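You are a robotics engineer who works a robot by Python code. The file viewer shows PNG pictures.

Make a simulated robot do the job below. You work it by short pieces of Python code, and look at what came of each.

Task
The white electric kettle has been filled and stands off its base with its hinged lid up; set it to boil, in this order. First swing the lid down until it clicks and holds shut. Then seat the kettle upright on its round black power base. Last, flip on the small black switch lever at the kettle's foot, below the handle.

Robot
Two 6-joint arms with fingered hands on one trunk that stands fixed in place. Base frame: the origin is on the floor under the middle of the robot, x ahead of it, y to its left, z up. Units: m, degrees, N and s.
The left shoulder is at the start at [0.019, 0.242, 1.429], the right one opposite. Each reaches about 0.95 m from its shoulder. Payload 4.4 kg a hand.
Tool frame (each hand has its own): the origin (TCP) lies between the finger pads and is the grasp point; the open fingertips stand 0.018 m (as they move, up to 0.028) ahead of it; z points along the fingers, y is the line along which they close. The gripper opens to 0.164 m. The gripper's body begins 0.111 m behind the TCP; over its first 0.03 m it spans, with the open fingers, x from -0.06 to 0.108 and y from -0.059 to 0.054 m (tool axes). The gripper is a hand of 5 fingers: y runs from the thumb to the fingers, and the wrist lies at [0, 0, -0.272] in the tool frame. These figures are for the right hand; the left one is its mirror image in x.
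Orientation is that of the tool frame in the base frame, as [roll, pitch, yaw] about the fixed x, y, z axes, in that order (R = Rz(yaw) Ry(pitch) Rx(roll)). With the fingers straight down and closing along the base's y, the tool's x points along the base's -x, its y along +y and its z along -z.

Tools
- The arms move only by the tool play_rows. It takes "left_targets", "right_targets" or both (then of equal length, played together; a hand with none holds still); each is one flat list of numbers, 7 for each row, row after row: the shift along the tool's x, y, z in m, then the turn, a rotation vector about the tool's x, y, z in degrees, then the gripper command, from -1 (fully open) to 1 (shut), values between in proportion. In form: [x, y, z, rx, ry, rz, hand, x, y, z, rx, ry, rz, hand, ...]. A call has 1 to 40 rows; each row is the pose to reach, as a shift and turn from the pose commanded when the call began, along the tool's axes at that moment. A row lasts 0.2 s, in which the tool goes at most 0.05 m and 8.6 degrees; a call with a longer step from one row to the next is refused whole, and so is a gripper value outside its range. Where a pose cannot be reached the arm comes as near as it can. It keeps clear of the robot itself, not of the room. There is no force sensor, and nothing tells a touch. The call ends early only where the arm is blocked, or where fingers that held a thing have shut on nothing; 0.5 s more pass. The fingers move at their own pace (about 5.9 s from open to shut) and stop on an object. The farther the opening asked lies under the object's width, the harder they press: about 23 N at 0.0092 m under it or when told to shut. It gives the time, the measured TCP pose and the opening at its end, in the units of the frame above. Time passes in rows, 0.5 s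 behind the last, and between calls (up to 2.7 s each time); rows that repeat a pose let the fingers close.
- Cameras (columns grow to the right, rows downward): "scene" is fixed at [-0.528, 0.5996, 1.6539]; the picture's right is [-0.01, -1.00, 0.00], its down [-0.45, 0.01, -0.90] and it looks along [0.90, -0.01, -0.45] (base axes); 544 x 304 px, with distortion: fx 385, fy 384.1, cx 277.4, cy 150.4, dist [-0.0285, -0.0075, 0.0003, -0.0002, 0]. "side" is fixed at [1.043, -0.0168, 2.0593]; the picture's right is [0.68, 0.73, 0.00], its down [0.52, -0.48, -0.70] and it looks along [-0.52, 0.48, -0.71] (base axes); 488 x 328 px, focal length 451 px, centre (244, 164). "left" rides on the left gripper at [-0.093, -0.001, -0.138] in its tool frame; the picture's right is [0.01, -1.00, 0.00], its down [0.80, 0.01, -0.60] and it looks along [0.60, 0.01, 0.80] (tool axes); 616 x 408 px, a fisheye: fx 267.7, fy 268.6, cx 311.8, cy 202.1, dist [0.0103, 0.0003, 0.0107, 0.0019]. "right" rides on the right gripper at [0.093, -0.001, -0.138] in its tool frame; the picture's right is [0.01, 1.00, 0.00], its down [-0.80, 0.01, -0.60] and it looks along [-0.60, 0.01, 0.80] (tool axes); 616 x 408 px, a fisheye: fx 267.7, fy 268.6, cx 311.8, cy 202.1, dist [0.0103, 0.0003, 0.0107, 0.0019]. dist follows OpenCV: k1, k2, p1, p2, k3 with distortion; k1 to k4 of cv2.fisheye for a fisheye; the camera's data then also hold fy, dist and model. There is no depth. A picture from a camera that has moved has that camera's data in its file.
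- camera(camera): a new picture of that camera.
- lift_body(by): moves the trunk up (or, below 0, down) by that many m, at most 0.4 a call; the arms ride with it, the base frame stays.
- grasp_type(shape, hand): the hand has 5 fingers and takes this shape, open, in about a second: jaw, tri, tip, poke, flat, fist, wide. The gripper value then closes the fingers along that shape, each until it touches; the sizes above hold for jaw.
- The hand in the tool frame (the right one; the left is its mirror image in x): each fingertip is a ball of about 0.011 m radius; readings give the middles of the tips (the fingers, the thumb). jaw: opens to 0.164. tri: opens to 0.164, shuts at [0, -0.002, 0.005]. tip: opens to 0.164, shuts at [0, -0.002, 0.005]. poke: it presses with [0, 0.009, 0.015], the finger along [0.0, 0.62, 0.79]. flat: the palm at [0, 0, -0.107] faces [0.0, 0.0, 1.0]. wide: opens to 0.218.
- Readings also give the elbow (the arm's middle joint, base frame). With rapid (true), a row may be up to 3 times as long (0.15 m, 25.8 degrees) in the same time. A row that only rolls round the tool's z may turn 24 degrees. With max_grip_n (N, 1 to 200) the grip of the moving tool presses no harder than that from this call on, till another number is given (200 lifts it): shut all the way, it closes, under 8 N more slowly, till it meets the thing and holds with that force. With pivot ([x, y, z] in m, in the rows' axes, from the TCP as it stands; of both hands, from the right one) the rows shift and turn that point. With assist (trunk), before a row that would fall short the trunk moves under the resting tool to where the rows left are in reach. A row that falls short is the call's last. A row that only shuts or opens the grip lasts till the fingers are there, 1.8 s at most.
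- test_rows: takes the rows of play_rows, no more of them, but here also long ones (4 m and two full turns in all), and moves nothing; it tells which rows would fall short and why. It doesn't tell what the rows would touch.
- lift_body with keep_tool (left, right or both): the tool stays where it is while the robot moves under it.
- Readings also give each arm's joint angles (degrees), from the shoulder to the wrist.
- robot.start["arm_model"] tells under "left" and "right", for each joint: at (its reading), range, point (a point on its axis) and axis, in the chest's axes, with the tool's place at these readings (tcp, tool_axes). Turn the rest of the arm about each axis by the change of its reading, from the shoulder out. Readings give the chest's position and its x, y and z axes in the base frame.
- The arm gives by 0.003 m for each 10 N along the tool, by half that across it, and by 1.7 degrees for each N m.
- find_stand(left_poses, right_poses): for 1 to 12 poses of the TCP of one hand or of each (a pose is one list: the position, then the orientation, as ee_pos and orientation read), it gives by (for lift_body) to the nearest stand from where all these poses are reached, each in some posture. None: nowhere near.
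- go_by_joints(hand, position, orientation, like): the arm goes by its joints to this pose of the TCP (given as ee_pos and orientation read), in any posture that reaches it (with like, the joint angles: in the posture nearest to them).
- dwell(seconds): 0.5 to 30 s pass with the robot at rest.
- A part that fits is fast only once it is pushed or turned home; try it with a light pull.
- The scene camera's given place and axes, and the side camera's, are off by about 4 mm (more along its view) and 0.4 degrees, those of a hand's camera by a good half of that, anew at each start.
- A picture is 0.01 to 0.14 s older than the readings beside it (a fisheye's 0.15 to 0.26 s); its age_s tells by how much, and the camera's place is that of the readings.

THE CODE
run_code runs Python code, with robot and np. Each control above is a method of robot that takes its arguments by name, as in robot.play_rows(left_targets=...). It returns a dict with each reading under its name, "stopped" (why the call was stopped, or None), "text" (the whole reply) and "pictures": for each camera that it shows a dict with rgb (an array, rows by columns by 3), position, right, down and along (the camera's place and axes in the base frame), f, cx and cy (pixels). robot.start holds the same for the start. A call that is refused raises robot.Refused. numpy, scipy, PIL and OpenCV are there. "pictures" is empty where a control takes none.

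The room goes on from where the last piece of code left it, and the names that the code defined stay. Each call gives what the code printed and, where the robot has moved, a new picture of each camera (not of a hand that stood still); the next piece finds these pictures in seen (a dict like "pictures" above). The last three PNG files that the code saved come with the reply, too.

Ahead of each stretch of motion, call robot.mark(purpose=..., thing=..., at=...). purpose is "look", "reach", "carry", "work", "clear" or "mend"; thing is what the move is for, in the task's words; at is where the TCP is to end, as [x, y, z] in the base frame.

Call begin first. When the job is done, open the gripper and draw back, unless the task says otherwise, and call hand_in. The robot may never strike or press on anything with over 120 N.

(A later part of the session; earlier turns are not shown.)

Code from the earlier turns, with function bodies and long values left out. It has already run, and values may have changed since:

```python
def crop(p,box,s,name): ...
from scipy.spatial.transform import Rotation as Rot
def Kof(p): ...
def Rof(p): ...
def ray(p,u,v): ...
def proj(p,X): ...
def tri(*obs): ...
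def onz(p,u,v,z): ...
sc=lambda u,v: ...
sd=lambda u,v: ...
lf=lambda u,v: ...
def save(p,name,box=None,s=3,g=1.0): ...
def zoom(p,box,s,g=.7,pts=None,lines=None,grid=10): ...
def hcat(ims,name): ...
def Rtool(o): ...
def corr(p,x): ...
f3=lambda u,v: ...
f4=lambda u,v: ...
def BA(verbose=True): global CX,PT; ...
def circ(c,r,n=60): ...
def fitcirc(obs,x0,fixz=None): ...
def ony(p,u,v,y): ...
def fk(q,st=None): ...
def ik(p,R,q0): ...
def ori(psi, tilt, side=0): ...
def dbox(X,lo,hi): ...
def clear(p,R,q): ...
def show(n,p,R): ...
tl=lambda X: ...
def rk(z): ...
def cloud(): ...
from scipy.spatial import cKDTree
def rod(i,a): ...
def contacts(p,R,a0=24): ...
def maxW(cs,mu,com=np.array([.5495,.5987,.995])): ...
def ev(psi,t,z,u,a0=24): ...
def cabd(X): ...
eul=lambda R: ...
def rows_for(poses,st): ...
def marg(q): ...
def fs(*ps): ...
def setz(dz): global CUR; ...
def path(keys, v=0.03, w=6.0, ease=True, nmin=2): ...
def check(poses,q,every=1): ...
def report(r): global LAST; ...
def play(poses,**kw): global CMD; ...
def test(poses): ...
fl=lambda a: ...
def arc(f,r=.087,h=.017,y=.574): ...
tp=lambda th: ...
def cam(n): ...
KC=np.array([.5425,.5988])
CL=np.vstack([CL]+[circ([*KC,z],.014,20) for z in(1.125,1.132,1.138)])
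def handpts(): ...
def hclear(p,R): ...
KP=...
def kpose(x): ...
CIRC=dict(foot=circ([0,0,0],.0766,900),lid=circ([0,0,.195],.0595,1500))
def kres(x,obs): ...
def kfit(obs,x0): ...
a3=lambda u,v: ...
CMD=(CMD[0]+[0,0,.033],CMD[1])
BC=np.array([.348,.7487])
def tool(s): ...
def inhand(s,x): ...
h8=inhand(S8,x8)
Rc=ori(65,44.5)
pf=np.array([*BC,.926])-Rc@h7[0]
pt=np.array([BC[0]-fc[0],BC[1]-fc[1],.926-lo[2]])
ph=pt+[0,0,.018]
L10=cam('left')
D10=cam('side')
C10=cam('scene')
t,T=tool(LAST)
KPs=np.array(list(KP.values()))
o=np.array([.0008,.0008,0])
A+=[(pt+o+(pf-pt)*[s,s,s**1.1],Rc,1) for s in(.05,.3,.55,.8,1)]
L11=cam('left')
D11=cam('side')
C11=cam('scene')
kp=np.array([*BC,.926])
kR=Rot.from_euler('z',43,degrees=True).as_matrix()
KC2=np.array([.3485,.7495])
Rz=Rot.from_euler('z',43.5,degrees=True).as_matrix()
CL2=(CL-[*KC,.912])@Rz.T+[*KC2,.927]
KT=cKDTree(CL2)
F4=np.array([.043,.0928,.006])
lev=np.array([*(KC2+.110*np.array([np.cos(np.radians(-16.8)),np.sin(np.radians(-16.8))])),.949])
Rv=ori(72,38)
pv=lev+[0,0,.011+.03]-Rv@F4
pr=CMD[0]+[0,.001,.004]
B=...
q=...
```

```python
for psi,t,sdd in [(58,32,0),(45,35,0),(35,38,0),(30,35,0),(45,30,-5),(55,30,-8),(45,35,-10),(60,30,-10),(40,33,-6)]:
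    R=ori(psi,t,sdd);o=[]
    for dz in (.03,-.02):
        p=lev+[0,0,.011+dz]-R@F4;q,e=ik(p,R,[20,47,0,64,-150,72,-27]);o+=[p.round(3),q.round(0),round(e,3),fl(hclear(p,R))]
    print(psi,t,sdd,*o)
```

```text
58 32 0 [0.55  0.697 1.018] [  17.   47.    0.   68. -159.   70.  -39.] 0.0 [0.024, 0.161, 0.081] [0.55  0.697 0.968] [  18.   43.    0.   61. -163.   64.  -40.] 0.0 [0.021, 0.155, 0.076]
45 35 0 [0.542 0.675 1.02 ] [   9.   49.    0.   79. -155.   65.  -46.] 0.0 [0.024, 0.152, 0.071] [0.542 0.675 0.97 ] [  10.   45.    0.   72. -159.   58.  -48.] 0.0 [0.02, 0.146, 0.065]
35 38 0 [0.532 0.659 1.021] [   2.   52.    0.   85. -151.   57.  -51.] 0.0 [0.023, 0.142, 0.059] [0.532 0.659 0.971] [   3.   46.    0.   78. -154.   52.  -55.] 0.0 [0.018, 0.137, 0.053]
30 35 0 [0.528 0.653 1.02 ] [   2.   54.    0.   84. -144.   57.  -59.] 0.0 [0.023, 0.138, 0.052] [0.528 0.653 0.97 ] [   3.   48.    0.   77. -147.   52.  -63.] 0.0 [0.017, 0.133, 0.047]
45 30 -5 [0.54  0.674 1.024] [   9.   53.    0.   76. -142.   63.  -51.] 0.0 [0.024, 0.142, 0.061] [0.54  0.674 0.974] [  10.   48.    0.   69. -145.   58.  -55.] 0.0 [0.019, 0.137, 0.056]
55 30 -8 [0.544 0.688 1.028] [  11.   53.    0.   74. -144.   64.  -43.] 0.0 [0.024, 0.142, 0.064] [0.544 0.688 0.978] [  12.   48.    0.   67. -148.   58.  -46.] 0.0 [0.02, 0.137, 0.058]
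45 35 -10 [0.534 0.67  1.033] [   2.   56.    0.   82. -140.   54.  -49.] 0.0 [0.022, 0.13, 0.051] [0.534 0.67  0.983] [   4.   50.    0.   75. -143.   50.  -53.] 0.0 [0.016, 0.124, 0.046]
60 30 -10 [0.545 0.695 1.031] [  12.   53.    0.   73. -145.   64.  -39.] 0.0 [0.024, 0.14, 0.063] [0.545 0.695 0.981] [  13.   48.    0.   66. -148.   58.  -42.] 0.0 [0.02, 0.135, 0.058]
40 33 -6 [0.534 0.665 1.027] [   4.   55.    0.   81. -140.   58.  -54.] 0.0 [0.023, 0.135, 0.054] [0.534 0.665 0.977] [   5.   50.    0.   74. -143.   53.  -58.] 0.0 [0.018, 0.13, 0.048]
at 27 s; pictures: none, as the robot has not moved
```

```python
Rv=ori(48,35,-6)
pv=lev+[0,0,.011+.025]-Rv@F4
pr=CMD[0]+[0,.001,.003]
pm=np.array([.505,.612,1.11]);Rm=ori(58,35,-4)
B=path([(pr,Rc,-1),([.337,.706,1.108],ori(70,42),-1),([.352,.652,1.145],ori(75,39),-1),([.43,.612,1.145],ori(69,36,-1),-1),(pm,Rm,-1)],v=.028)
B2=path([(pm,Rm,-1),(pv,Rv,-1)],v=.025)
q=LAST['left_joint angles'];mn=1
for p,R,g in B+B2:
    q,e=ik(p,R,q);mn=min(mn,*hclear(p,R));print(p.round(3),q.round(0),round(e,3),fl(hclear(p,R)),fl(clear(p,R,q).values()))
A=[(pr,Rc,1),(pr,Rc,-1)]+B
t=robot.test_rows(left_targets=rows_for(A+B2+[(pv-[0,0,.045],Rv,-1)],CMD))['text'];print(t)
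assert mn>.008 and t.startswith('every')
robot.mark(purpose='clear',thing="white electric kettle",at=fl(pm))
r=play(A)
L12=cam('left');D12=cam('side');C12=cam('scene');S12=LAST
kp=np.array([*KC2,.927]);kR=Rz;PP=np.vstack([np.vstack([CIRC['foot'][::30],KPs])@kR.T+kp,lev])
hcat([zoom(C12,(175,150,275,275),7,g=.55,pts=PP),zoom(D12,(225,105,325,215),8,g=.55,pts=PP)],'b.png')
zoom(L12,(120,60,330,260),5,g=.55,pts=PP).save('a.png')
```

```text
[0.343 0.739 1.083] [ -27.   77.    0.  107. -156.   65.    5.] 0.0 [0.015, 0.009, 0.036] [0.163, 0.138, 0.115, 0.063]
[0.339 0.726 1.093] [ -28.   80.    0.  110. -154.   67.    9.] 0.0 [0.018, 0.018, 0.052] [0.152, 0.128, 0.113, 0.058]
[0.337 0.711 1.104] [ -28.   82.    0.  112. -151.   70.   12.] 0.0 [0.02, 0.029, 0.071] [0.14, 0.116, 0.114, 0.056]
[0.338 0.693 1.118] [ -26.   84.    0.  115. -148.   75.   15.] 0.0 [0.022, 0.044, 0.094] [0.126, 0.102, 0.116, 0.056]
[0.343 0.672 1.135] [ -23.   85.    0.  118. -144.   80.   16.] 0.0 [0.021, 0.063, 0.12] [0.113, 0.085, 0.118, 0.057]
[0.351 0.653 1.145] [ -18.   82.    0.  120. -143.   87.   15.] 0.0 [0.024, 0.084, 0.139] [0.111, 0.078, 0.123, 0.062]
[0.367 0.637 1.145] [ -13.   76.    0.  119. -145.   92.    9.] 0.0 [0.021, 0.107, 0.147] [0.117, 0.082, 0.132, 0.07]
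[0.393 0.622 1.145] [  -7.   69.    0.  118. -148.   97.    3.] 0.0 [0.024, 0.136, 0.154] [0.122, 0.087, 0.14, 0.083]
[0.42  0.613 1.145] [  -2.   65.    0.  115. -151.   98.   -3.] 0.0 [0.027, 0.162, 0.155] [0.123, 0.09, 0.143, 0.094]
[0.442 0.612 1.144] [   1.   62.    0.  113. -152.   97.   -8.] 0.0 [0.024, 0.178, 0.153] [0.122, 0.091, 0.141, 0.099]
[0.462 0.612 1.137] [   3.   60.    0.  110. -153.   94.  -12.] 0.0 [0.022, 0.187, 0.147] [0.124, 0.096, 0.14, 0.106]
[0.479 0.612 1.127] [   4.   58.    0.  107. -153.   91.  -17.] 0.0 [0.025, 0.194, 0.141] [0.129, 0.104, 0.141, 0.113]
[0.494 0.612 1.118] [   4.   57.    0.  105. -154.   88.  -20.] 0.0 [0.033, 0.198, 0.135] [0.136, 0.112, 0.141, 0.119]
[0.505 0.612 1.11 ] [   5.   56.    0.  103. -154.   85.  -23.] 0.0 [0.041, 0.2, 0.132] [0.142, 0.119, 0.141, 0.124]
[0.509 0.619 1.1  ] [   5.   55.    0.  100. -154.   82.  -25.] 0.0 [0.039, 0.192, 0.121] [0.148, 0.126, 0.137, 0.125]
[0.515 0.631 1.084] [   4.   55.    0.   97. -153.   77.  -28.] 0.0 [0.035, 0.18, 0.105] [0.16, 0.138, 0.132, 0.122]
[0.522 0.644 1.066] [   4.   54.    0.   92. -152.   72.  -32.] 0.0 [0.029, 0.166, 0.088] [0.176, 0.154, 0.129, 0.119]
[0.529 0.657 1.048] [   5.   53.    0.   87. -151.   67.  -37.] 0.0 [0.024, 0.154, 0.075] [0.194, 0.171, 0.13, 0.12]
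[0.535 0.668 1.033] [   6.   53.    0.   83. -150.   63.  -41.] 0.0 [0.023, 0.146, 0.067] [0.21, 0.186, 0.134, 0.124]
[0.539 0.676 1.022] [   6.   52.    0.   79. -149.   60.  -45.] 0.0 [0.024, 0.141, 0.062] [0.217, 0.197, 0.137, 0.127]
every row is in reach
left fingertips at the last pose, as now bent (base frame): [[0.516, 0.755, 0.991], [0.5, 0.737, 0.975], [0.485, 0.72, 0.959], [0.469, 0.702, 0.942], [0.592, 0.626, 0.981]]
stopped None t 32.2 pos [0.5047 0.613  1.1117] err [-0.0003  0.001   0.0017] roterr [-0. -0. -0.] grip 0.1639 q [5.2, 55.3, 0.0, 103.3, -154.5, 85.6, -22.7] chest [0.01, 0.0045, 1.48]
 tips [[-0.0436, 0.0931, 0.0073], [-0.0142, 0.0931, 0.0072], [0.0139, 0.0934, 0.0064], [0.0429, 0.0929, 0.0068], [0.0008, -0.0971, 0.0033]]
at 32 s; pictures: scene, left, side, b.png, a.png
```

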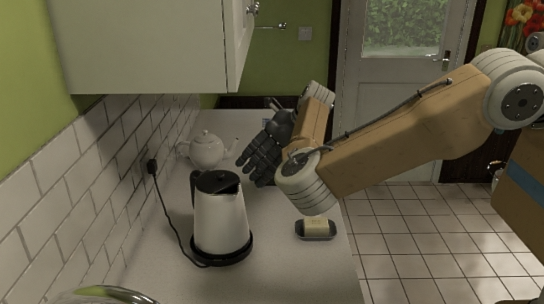

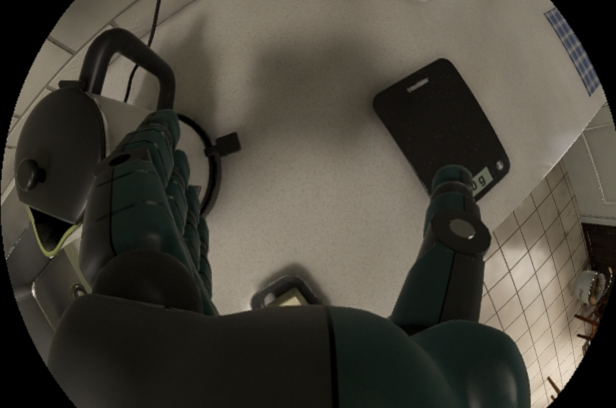

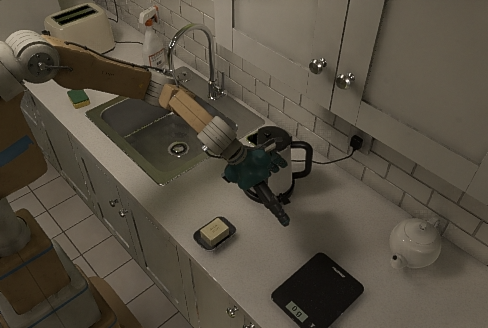

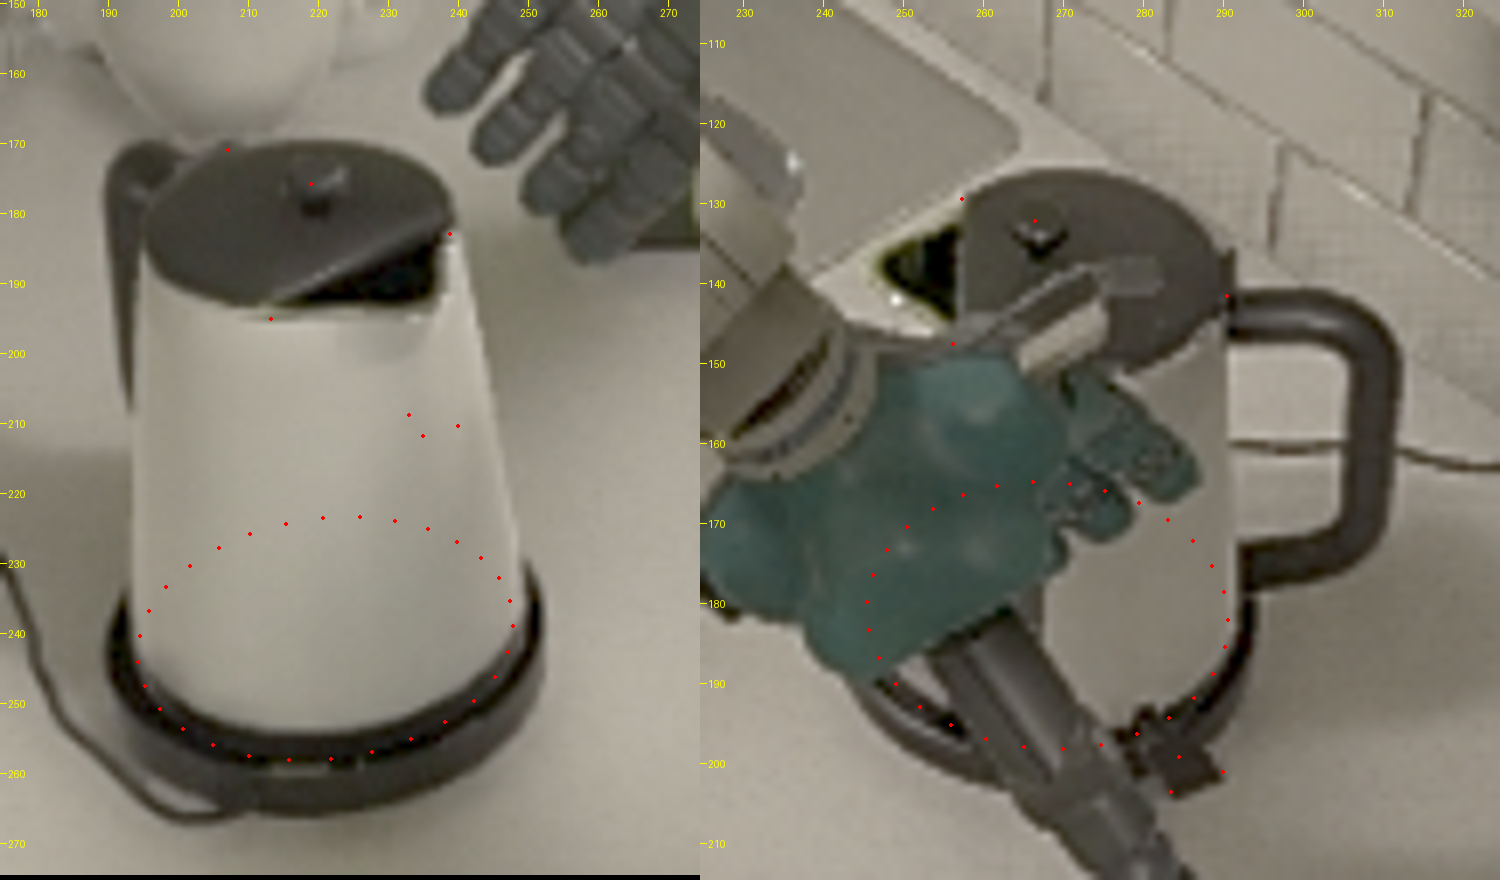

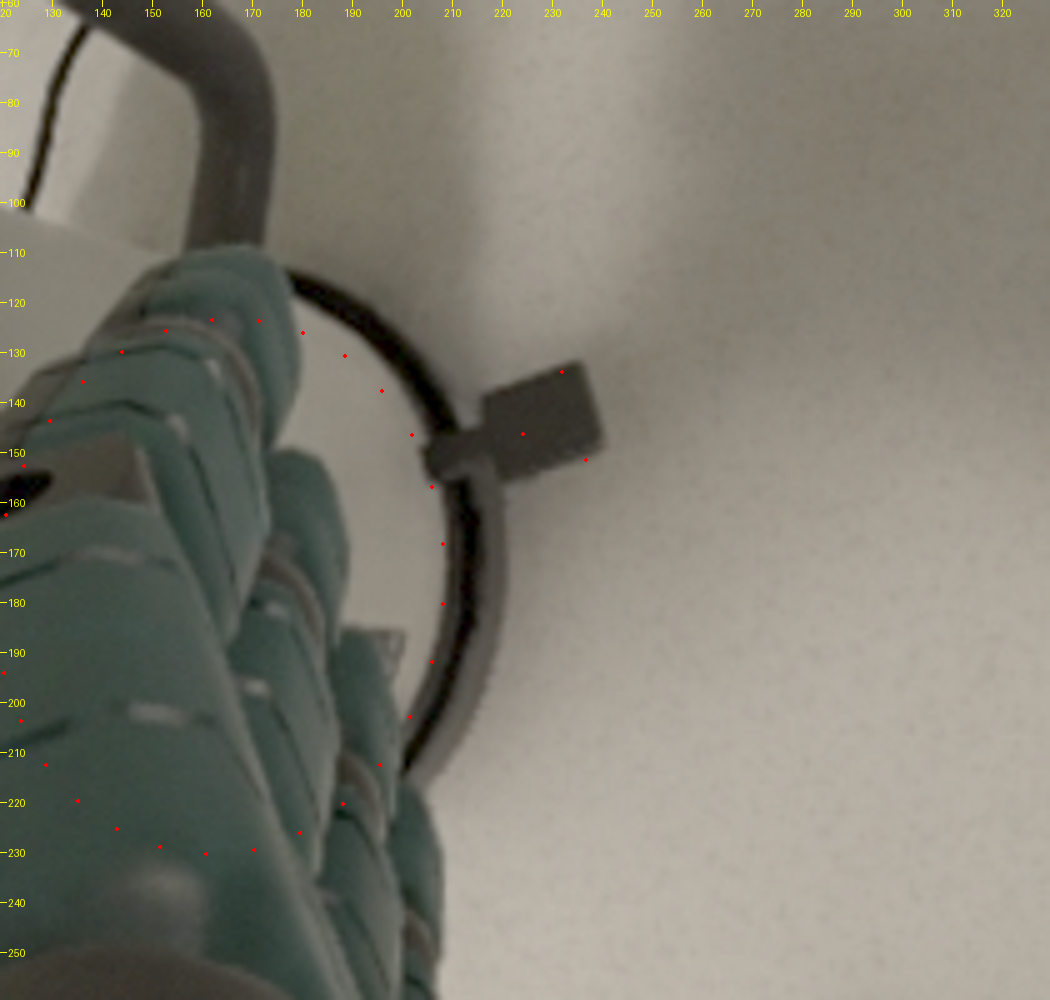

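```python
for uv in [(228,144),(235.5,131.5),(241,149),(215.5,138.5),(204.5,152.5)]: print(onz(L12,*uv,.949))
print(tri((L12,235.5,131.5),(D12,290,201.3)),tri((L12,241,149),(D12,283.8,204)))
lev=onz(L12,228,144,.949)
pv=lev+[0,0,.011+.016]-Rv@F4
B2=path([(*CMD,-1),(pv+[-.004,-.008,.022],ori(49.5,35,-6),-1),(pv,Rv,-1)],v=.025)
print([fl(hclear(p,R)) for p,R,g in B2])
robot.mark(purpose='reach',thing="small black switch lever",at=fl(pv))
r=play(B2)
L13=cam('left');D13=cam('side');C13=cam('scene');S13=LAST
def tip(): t,T=tool(LAST);return t+T@LAST['left_fingertips'][3]
print('tip',tip(),'lev',lev)
PP=np.array([lev,tip()])
hcat([zoom(C13,(175,150,275,275),7,g=.55,pts=PP),zoom(D13,(235,135,335,245),8,g=.55,pts=PP)],'b.png')
zoom(L13,(140,160,300,310),6,g=.55,pts=PP).save('a.png')
```

```text
[0.4595 0.7173 0.949 ]
[0.4761 0.725  0.949 ]
[0.4697 0.7019 0.949 ]
[0.45   0.7334 0.949 ]
[0.4282 0.7272 0.949 ]
(array([0.4757, 0.7217, 0.955 ]), [0.0015, 0.0015]) (array([0.4692, 0.6997, 0.9535]), [0.0013, 0.0013])
[[0.041, 0.193, 0.122], [0.038, 0.183, 0.108], [0.034, 0.171, 0.094], [0.031, 0.16, 0.082], [0.029, 0.153, 0.074], [0.029, 0.148, 0.069], [0.028, 0.144, 0.065]]
stopped None t 34.1 pos [0.5451 0.6755 1.0136] err [-0.0001  0.      0.0001] roterr [-0.22  0.2  -0.  ] grip 0.1639 q [7.8, 50.5, 0.0, 77.6, -149.8, 59.5, -45.4] chest [0.0103, 0.0048, 1.48]
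 tips [[-0.0436, 0.0931, 0.0073], [-0.0142, 0.0931, 0.0072], [0.0139, 0.0934, 0.0064], [0.0429, 0.0929, 0.0068], [0.0008, -0.0971, 0.0033]]
tip [0.4596 0.7176 0.9756] lev [0.4595 0.7173 0.949 ]
at 34 s; pictures: scene, left, side, b.png, a.png
```

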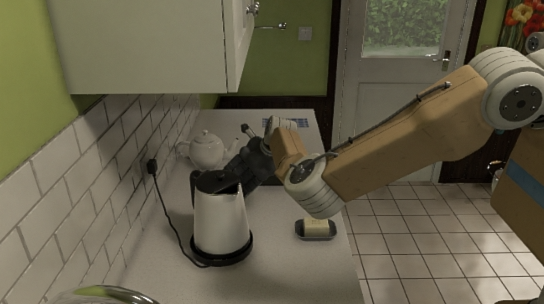

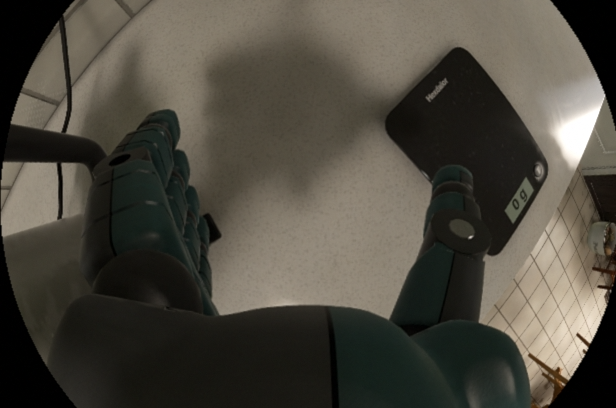

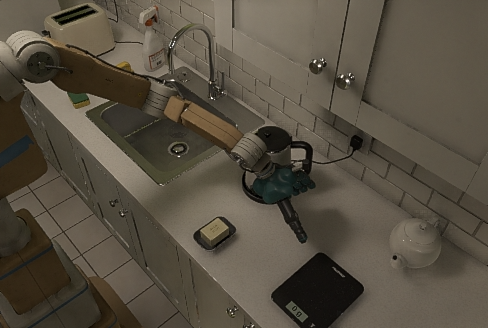

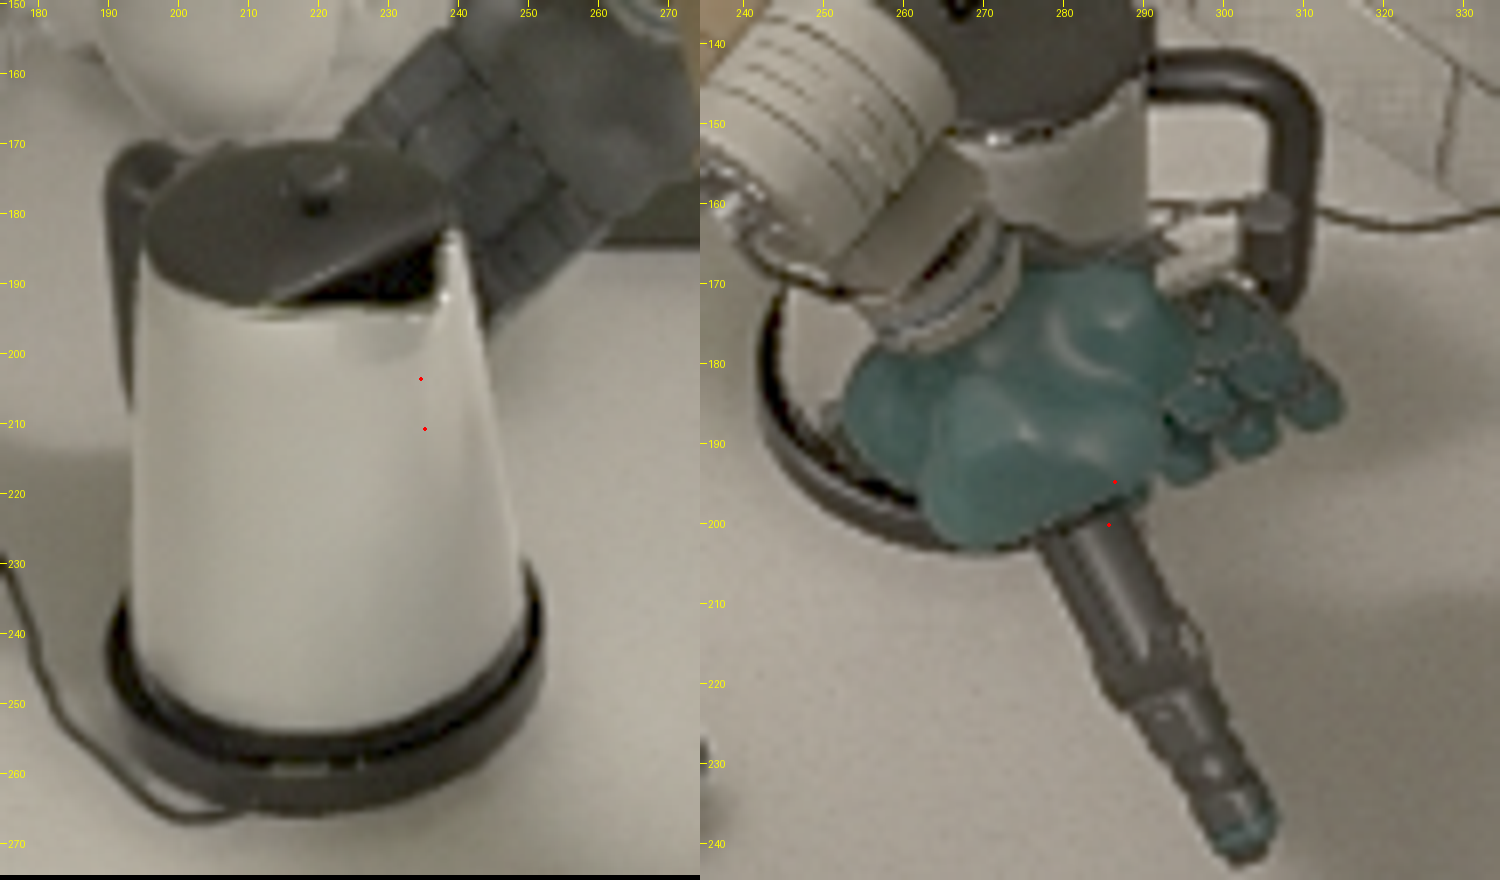

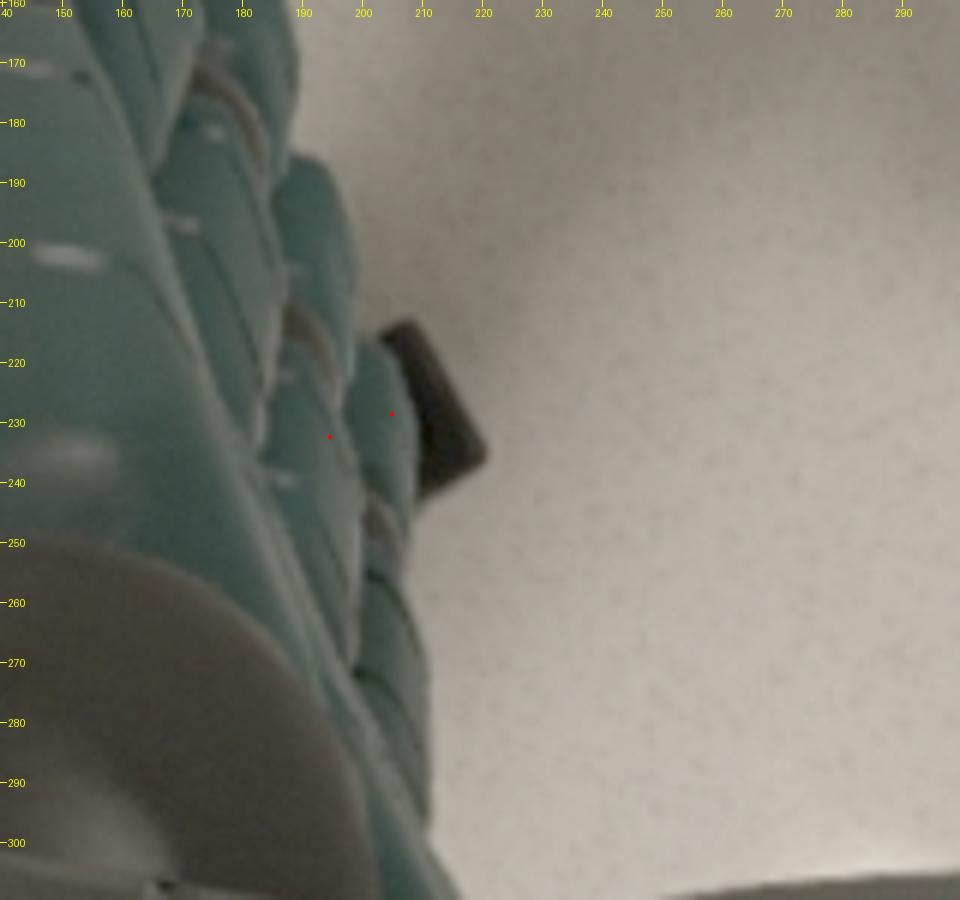

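```python
print(tri((L12,235.5,131.5),(L13,208,212.5),(D12,290,201.3)),tri((L12,241,149),(L13,221,236),(D12,283.8,204)))
tz=lambda z,x=.4575:(np.array([x,.7172,z])-Rv@F4,Rv,-1)
A=[tz(.968,.458),tz(.962),tz(.957),tz(.953)]
robot.mark(purpose='work',thing="small black switch lever",at=fl(A[-1][0]))
r=play(A);print('tip',tip())
L14=cam('left');D14=cam('side');C14=cam('scene')
PP=np.array([onz(L13,208,212.5,.949),onz(L13,221,236,.949)]);PP=np.vstack([PP,PP-[0,0,.012]])
hcat([zoom(C14,(175,150,275,275),7,g=.55),zoom(C13,(175,150,275,275),7,g=.55)],'b.png')
zoom(L14,(140,160,300,310),6,g=.55,pts=PP).save('a.png')
```

```text
(array([0.4745, 0.7231, 0.9531]), [0.0019, 0.0015, 0.0016]) (array([0.4679, 0.701 , 0.9519]), [0.002, 0.0019, 0.0012])
stopped None t 35.1 pos [0.5431 0.6754 0.992 ] err [-0.0001  0.      0.0015] roterr [-0.19  0.39  0.21] grip 0.1639 q [7.7, 48.4, 0.0, 75.3, -151.5, 57.2, -46.2] chest [0.01, 0.0046, 1.48]
 tips [[-0.0436, 0.0931, 0.0073], [-0.0142, 0.0931, 0.0072], [0.0139, 0.0934, 0.0064], [0.0429, 0.0929, 0.0068], [0.0008, -0.0971, 0.0033]]
tip [0.4574 0.7172 0.9543]
at 35 s; pictures: scene, left, side, b.png, a.png
```

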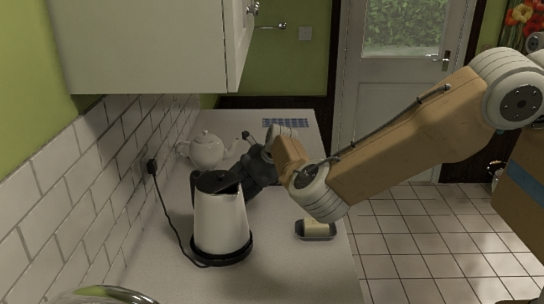

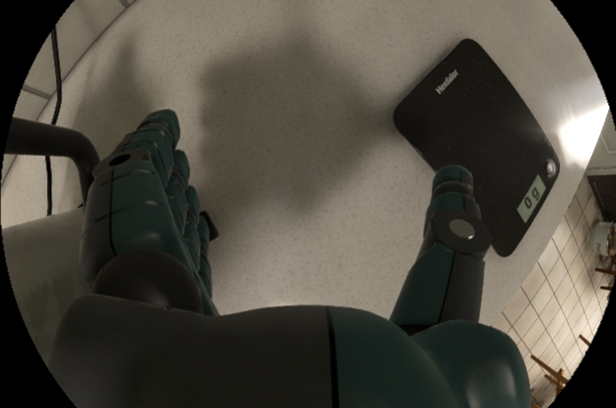

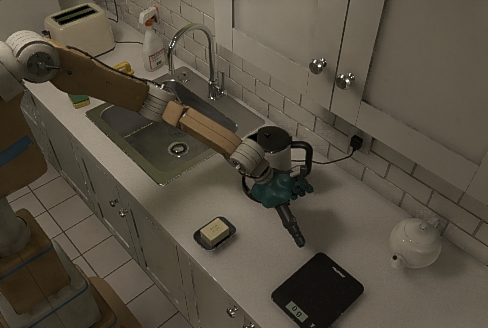

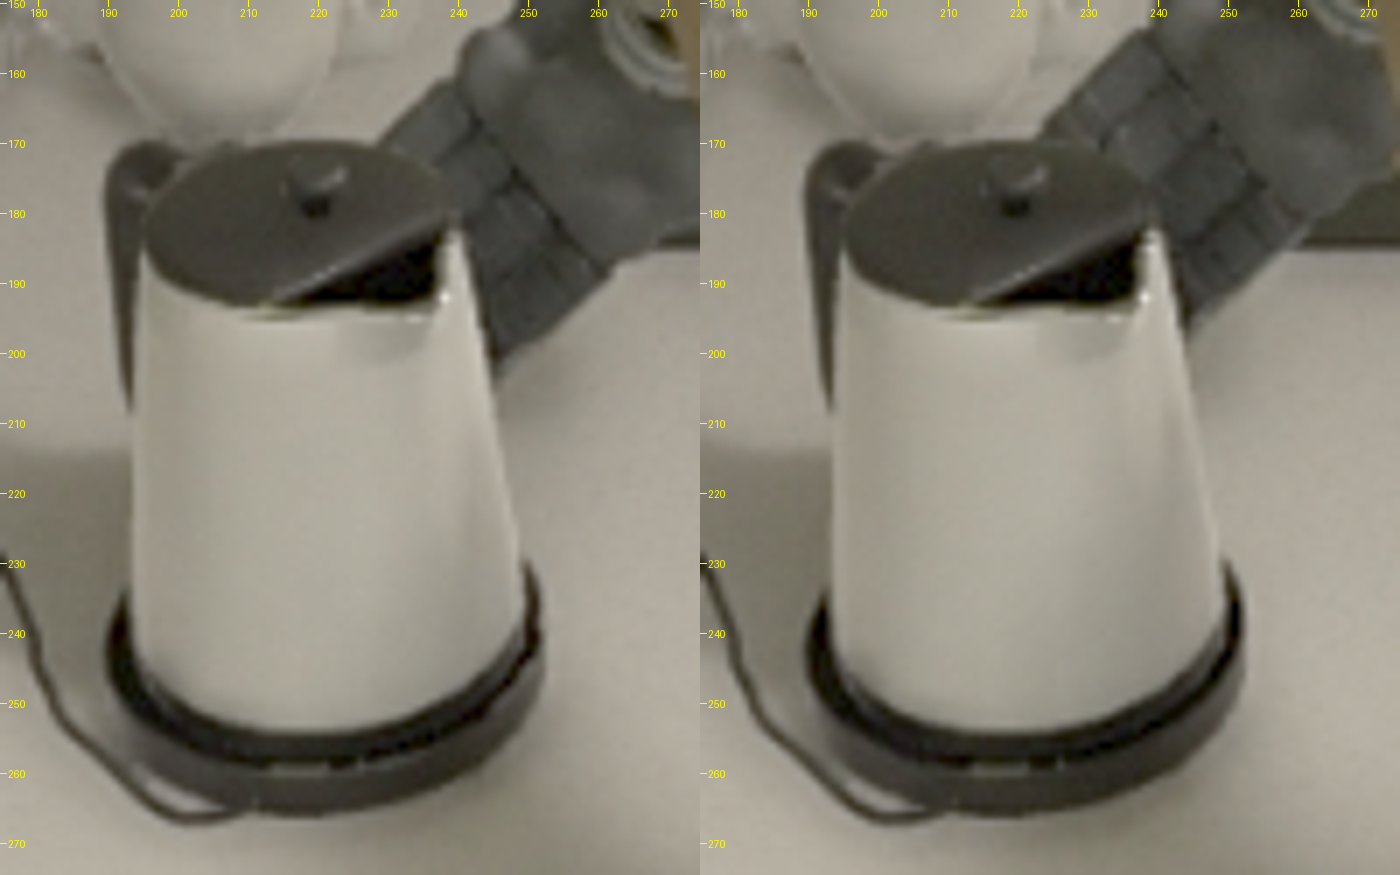

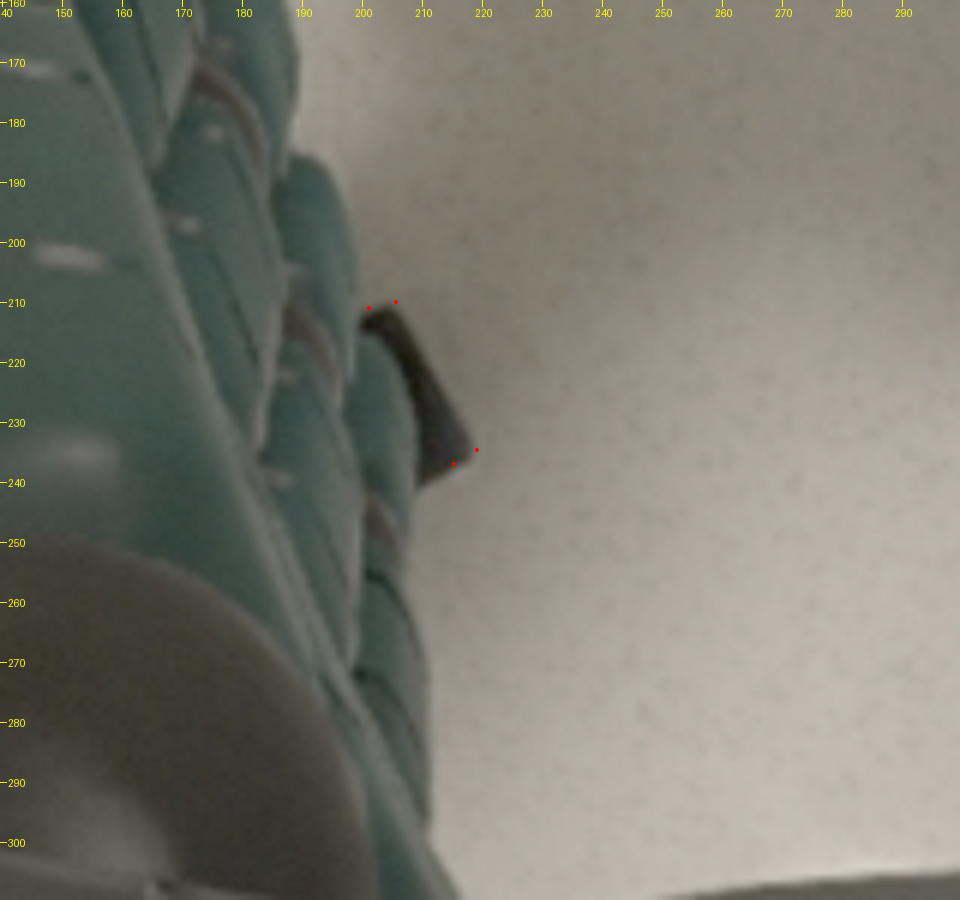

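```python
A=[tz(.949,.457),tz(.9455,.4565)]
robot.mark(purpose='work',thing="small black switch lever",at=fl(A[-1][0]))
r=play(A);print('tip',tip())
L15=cam('left');D15=cam('side');C15=cam('scene')
hcat([zoom(C15,(175,150,275,275),7,g=.55),zoom(C13,(175,150,275,275),7,g=.55)],'b.png')
def levpts(a,rp=.076):
    e=np.array([np.cos(np.radians(-17)),np.sin(np.radians(-17)),0]);o=np.array([*KC2,.949])+rp*e
    return (PP[:2]-o)@Rot.from_rotvec(np.cross([0,0,1],e)*np.radians(a)).as_matrix().T+o
hcat([zoom(L,(175,190,245,260),10,g=.55,pts=np.vstack([levpts(a) for a in (0,10,20,30,40)])) for L in (L15,L14)],'a.png')
```

```text
stopped None t 35.9 pos [0.5439 0.6748 0.9902] err [ 0.0017 -0.0006  0.0072] roterr [ 0.94  1.03 -0.02] grip 0.1639 q [8.3, 47.6, 0.0, 74.5, -153.2, 57.5, -46.8] chest [0.0093, 0.0013, 1.4806]
 tips [[-0.0436, 0.0931, 0.0073], [-0.0142, 0.0931, 0.0072], [0.0139, 0.0934, 0.0064], [0.0429, 0.0929, 0.0068], [0.0008, -0.0971, 0.0033]]
tip [0.4579 0.7177 0.9543]
at 36 s; pictures: scene, side, b.png, a.png
```

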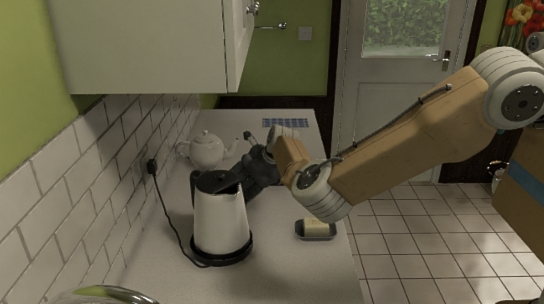

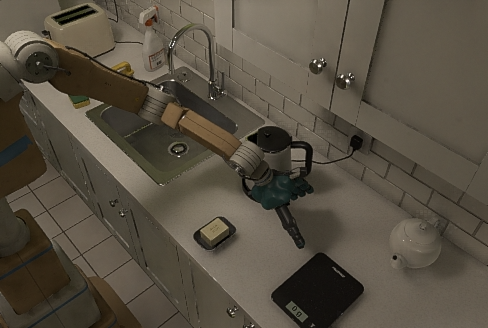

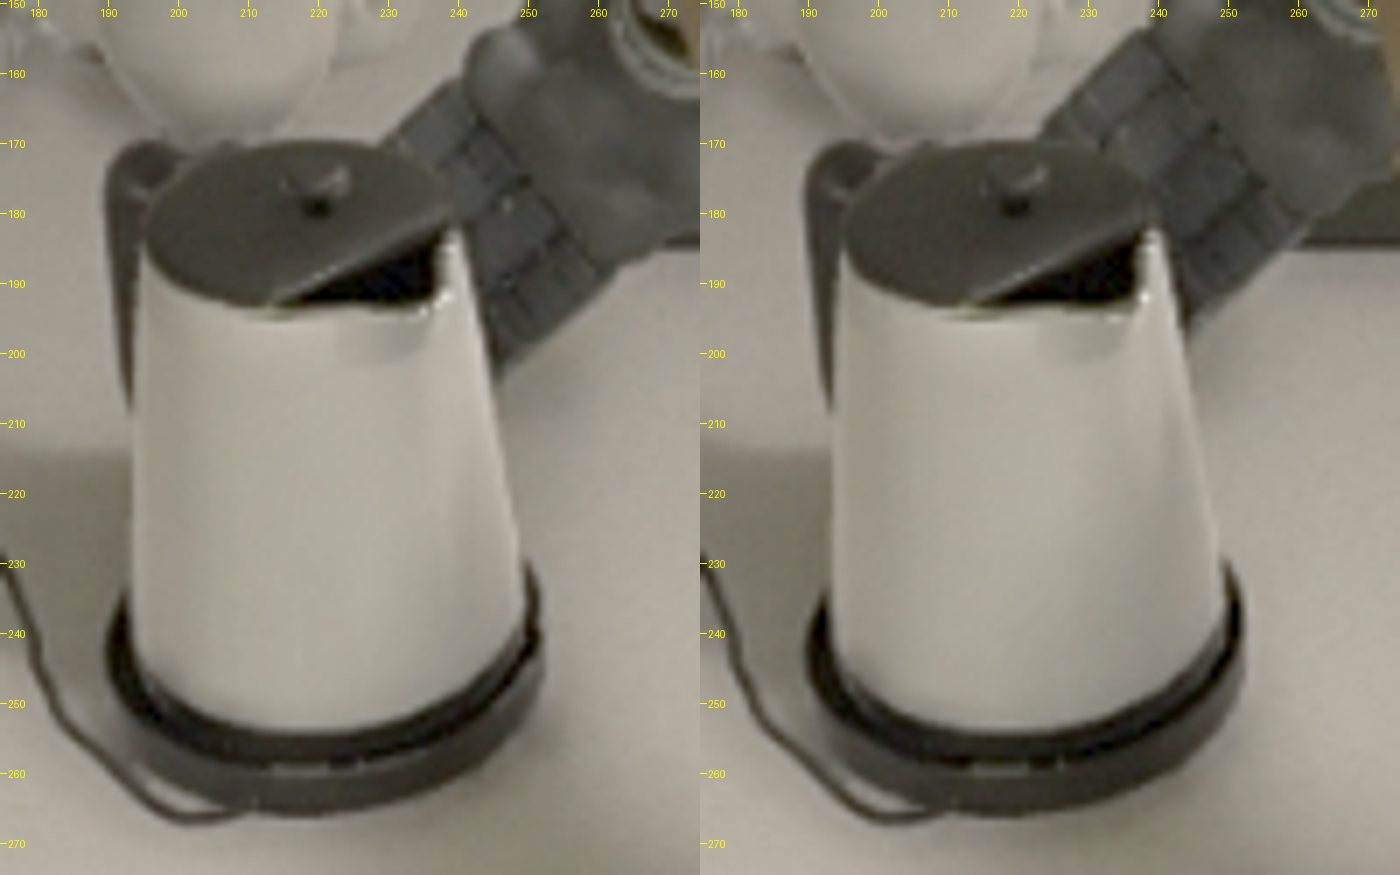

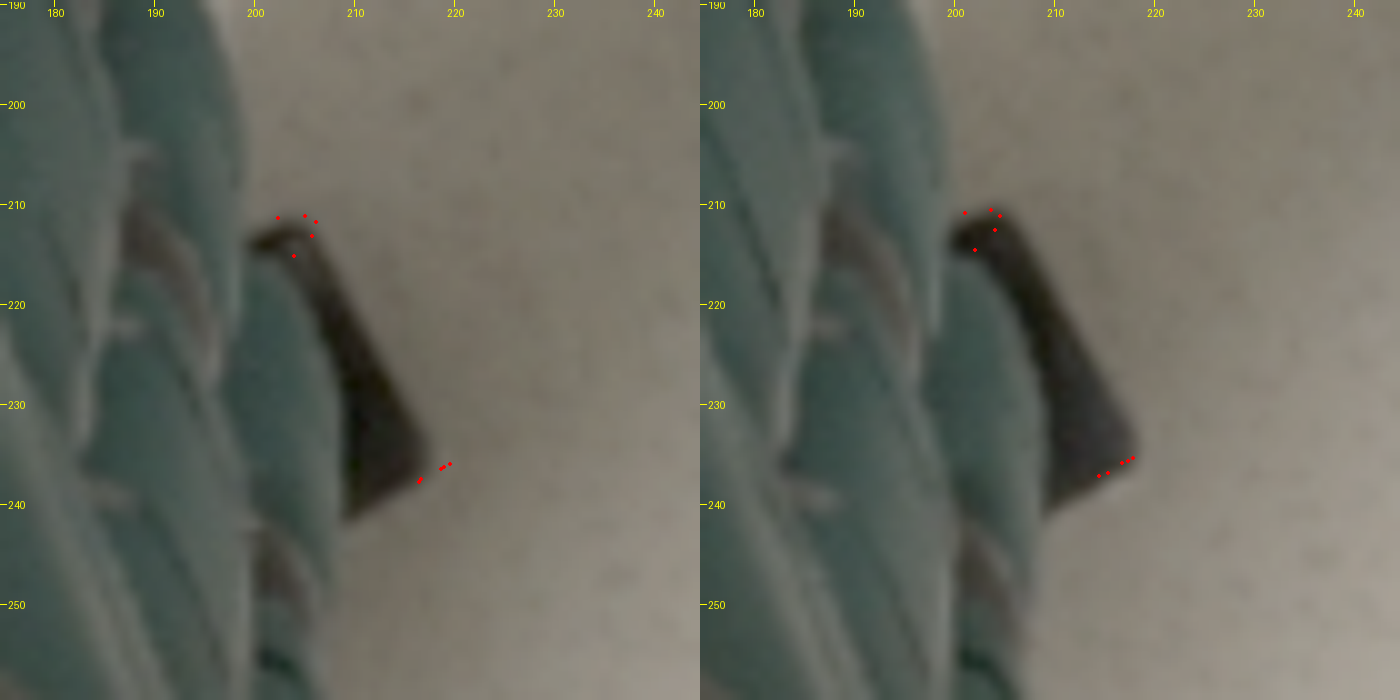

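```python
pe=np.array([.505,.535,1.16]);Re=ori(48,35,-6)
A=path([(*CMD,-1),tz(.99,.459),(pe,Re,-1)],v=.026)
q=check(A,LAST['left_joint angles'],3);hc=np.array([hclear(p,R) for p,R,g in A]);print(hc.T)
t=robot.test_rows(left_targets=rows_for(A,CMD))['text'];assert t.startswith('every') and hc.min()>.01
robot.mark(purpose='clear',thing="small black switch lever",at=fl(pe))
r=play(A)
L16=cam('left');D16=cam('side');C16=cam('scene')
LP=np.vstack([levpts(a) for a in (0,10,20,30)])
hcat([zoom(D16,(255,175,305,220),14,g=.55),zoom(D11,(255,175,305,220),14,g=.55)],'b.png')
zoom(L16,(70,40,270,220),6,g=.55,pts=LP).save('a.png')
hcat([zoom(C16,(175,150,275,275),7,g=.55),zoom(D16,(225,105,325,215),8,g=.55,pts=LP)],'c.png')
print(proj(D16,LP))
```

```text
1 [0.543 0.675 0.995] [   7.   49.    0.   75. -151.   57.  -47.] 0.0 tips 0.399 [0.244, 0.224, 0.163, 0.153] kettle 0.025
4 [0.544 0.674 1.043] [   7.   54.    0.   81. -147.   62.  -44.] 0.0 tips 0.35 [0.198, 0.176, 0.12, 0.11] kettle 0.031
7 [0.537 0.644 1.097] [   5.   59.    0.   93. -145.   70.  -37.] 0.0 tips 0.296 [0.145, 0.123, 0.099, 0.089] kettle 0.043
10 [0.521 0.586 1.139] [   4.   61.    0.  106. -145.   80.  -28.] 0.0 tips 0.254 [0.12, 0.103, 0.13, 0.097] kettle 0.074
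13 [0.505 0.535 1.16 ] [   4.   59.    0.  116. -147.   88.  -24.] 0.0 tips 0.236 [0.14, 0.124, 0.169, 0.112] kettle 0.105
[[0.024 0.027 0.029 0.031 0.034 0.037 0.042 0.051 0.062 0.074 0.086 0.096 0.105]
 [0.141 0.143 0.145 0.148 0.154 0.164 0.178 0.194 0.211 0.229 0.246 0.26  0.271]
 [0.062 0.064 0.066 0.069 0.074 0.083 0.097 0.116 0.136 0.156 0.175 0.191 0.203]]
stopped None t 39.1 pos [0.5048 0.5352 1.161 ] err [-0.0002  0.0002  0.001 ] roterr [0.11 0.12 0.11] grip 0.1639 q [4.8, 58.7, 0.0, 116.6, -148.0, 89.5, -23.6] chest [0.0093, 0.0033, 1.4804]
 tips [[-0.0436, 0.0931, 0.0073], [-0.0142, 0.0931, 0.0072], [0.0139, 0.0934, 0.0064], [0.0429, 0.0929, 0.0068], [0.0008, -0.0971, 0.0033]]
[[290.1893 201.2433]
 [283.7127 203.7501]
 [289.8606 202.7959]
 [283.4116 205.3014]
 [289.3119 203.9616]
 [282.8921 206.462 ]
 [288.5639 204.7097]
 [282.174  207.2014]]
at 39 s; pictures: scene, left, side, b.png, a.png, c.png
```

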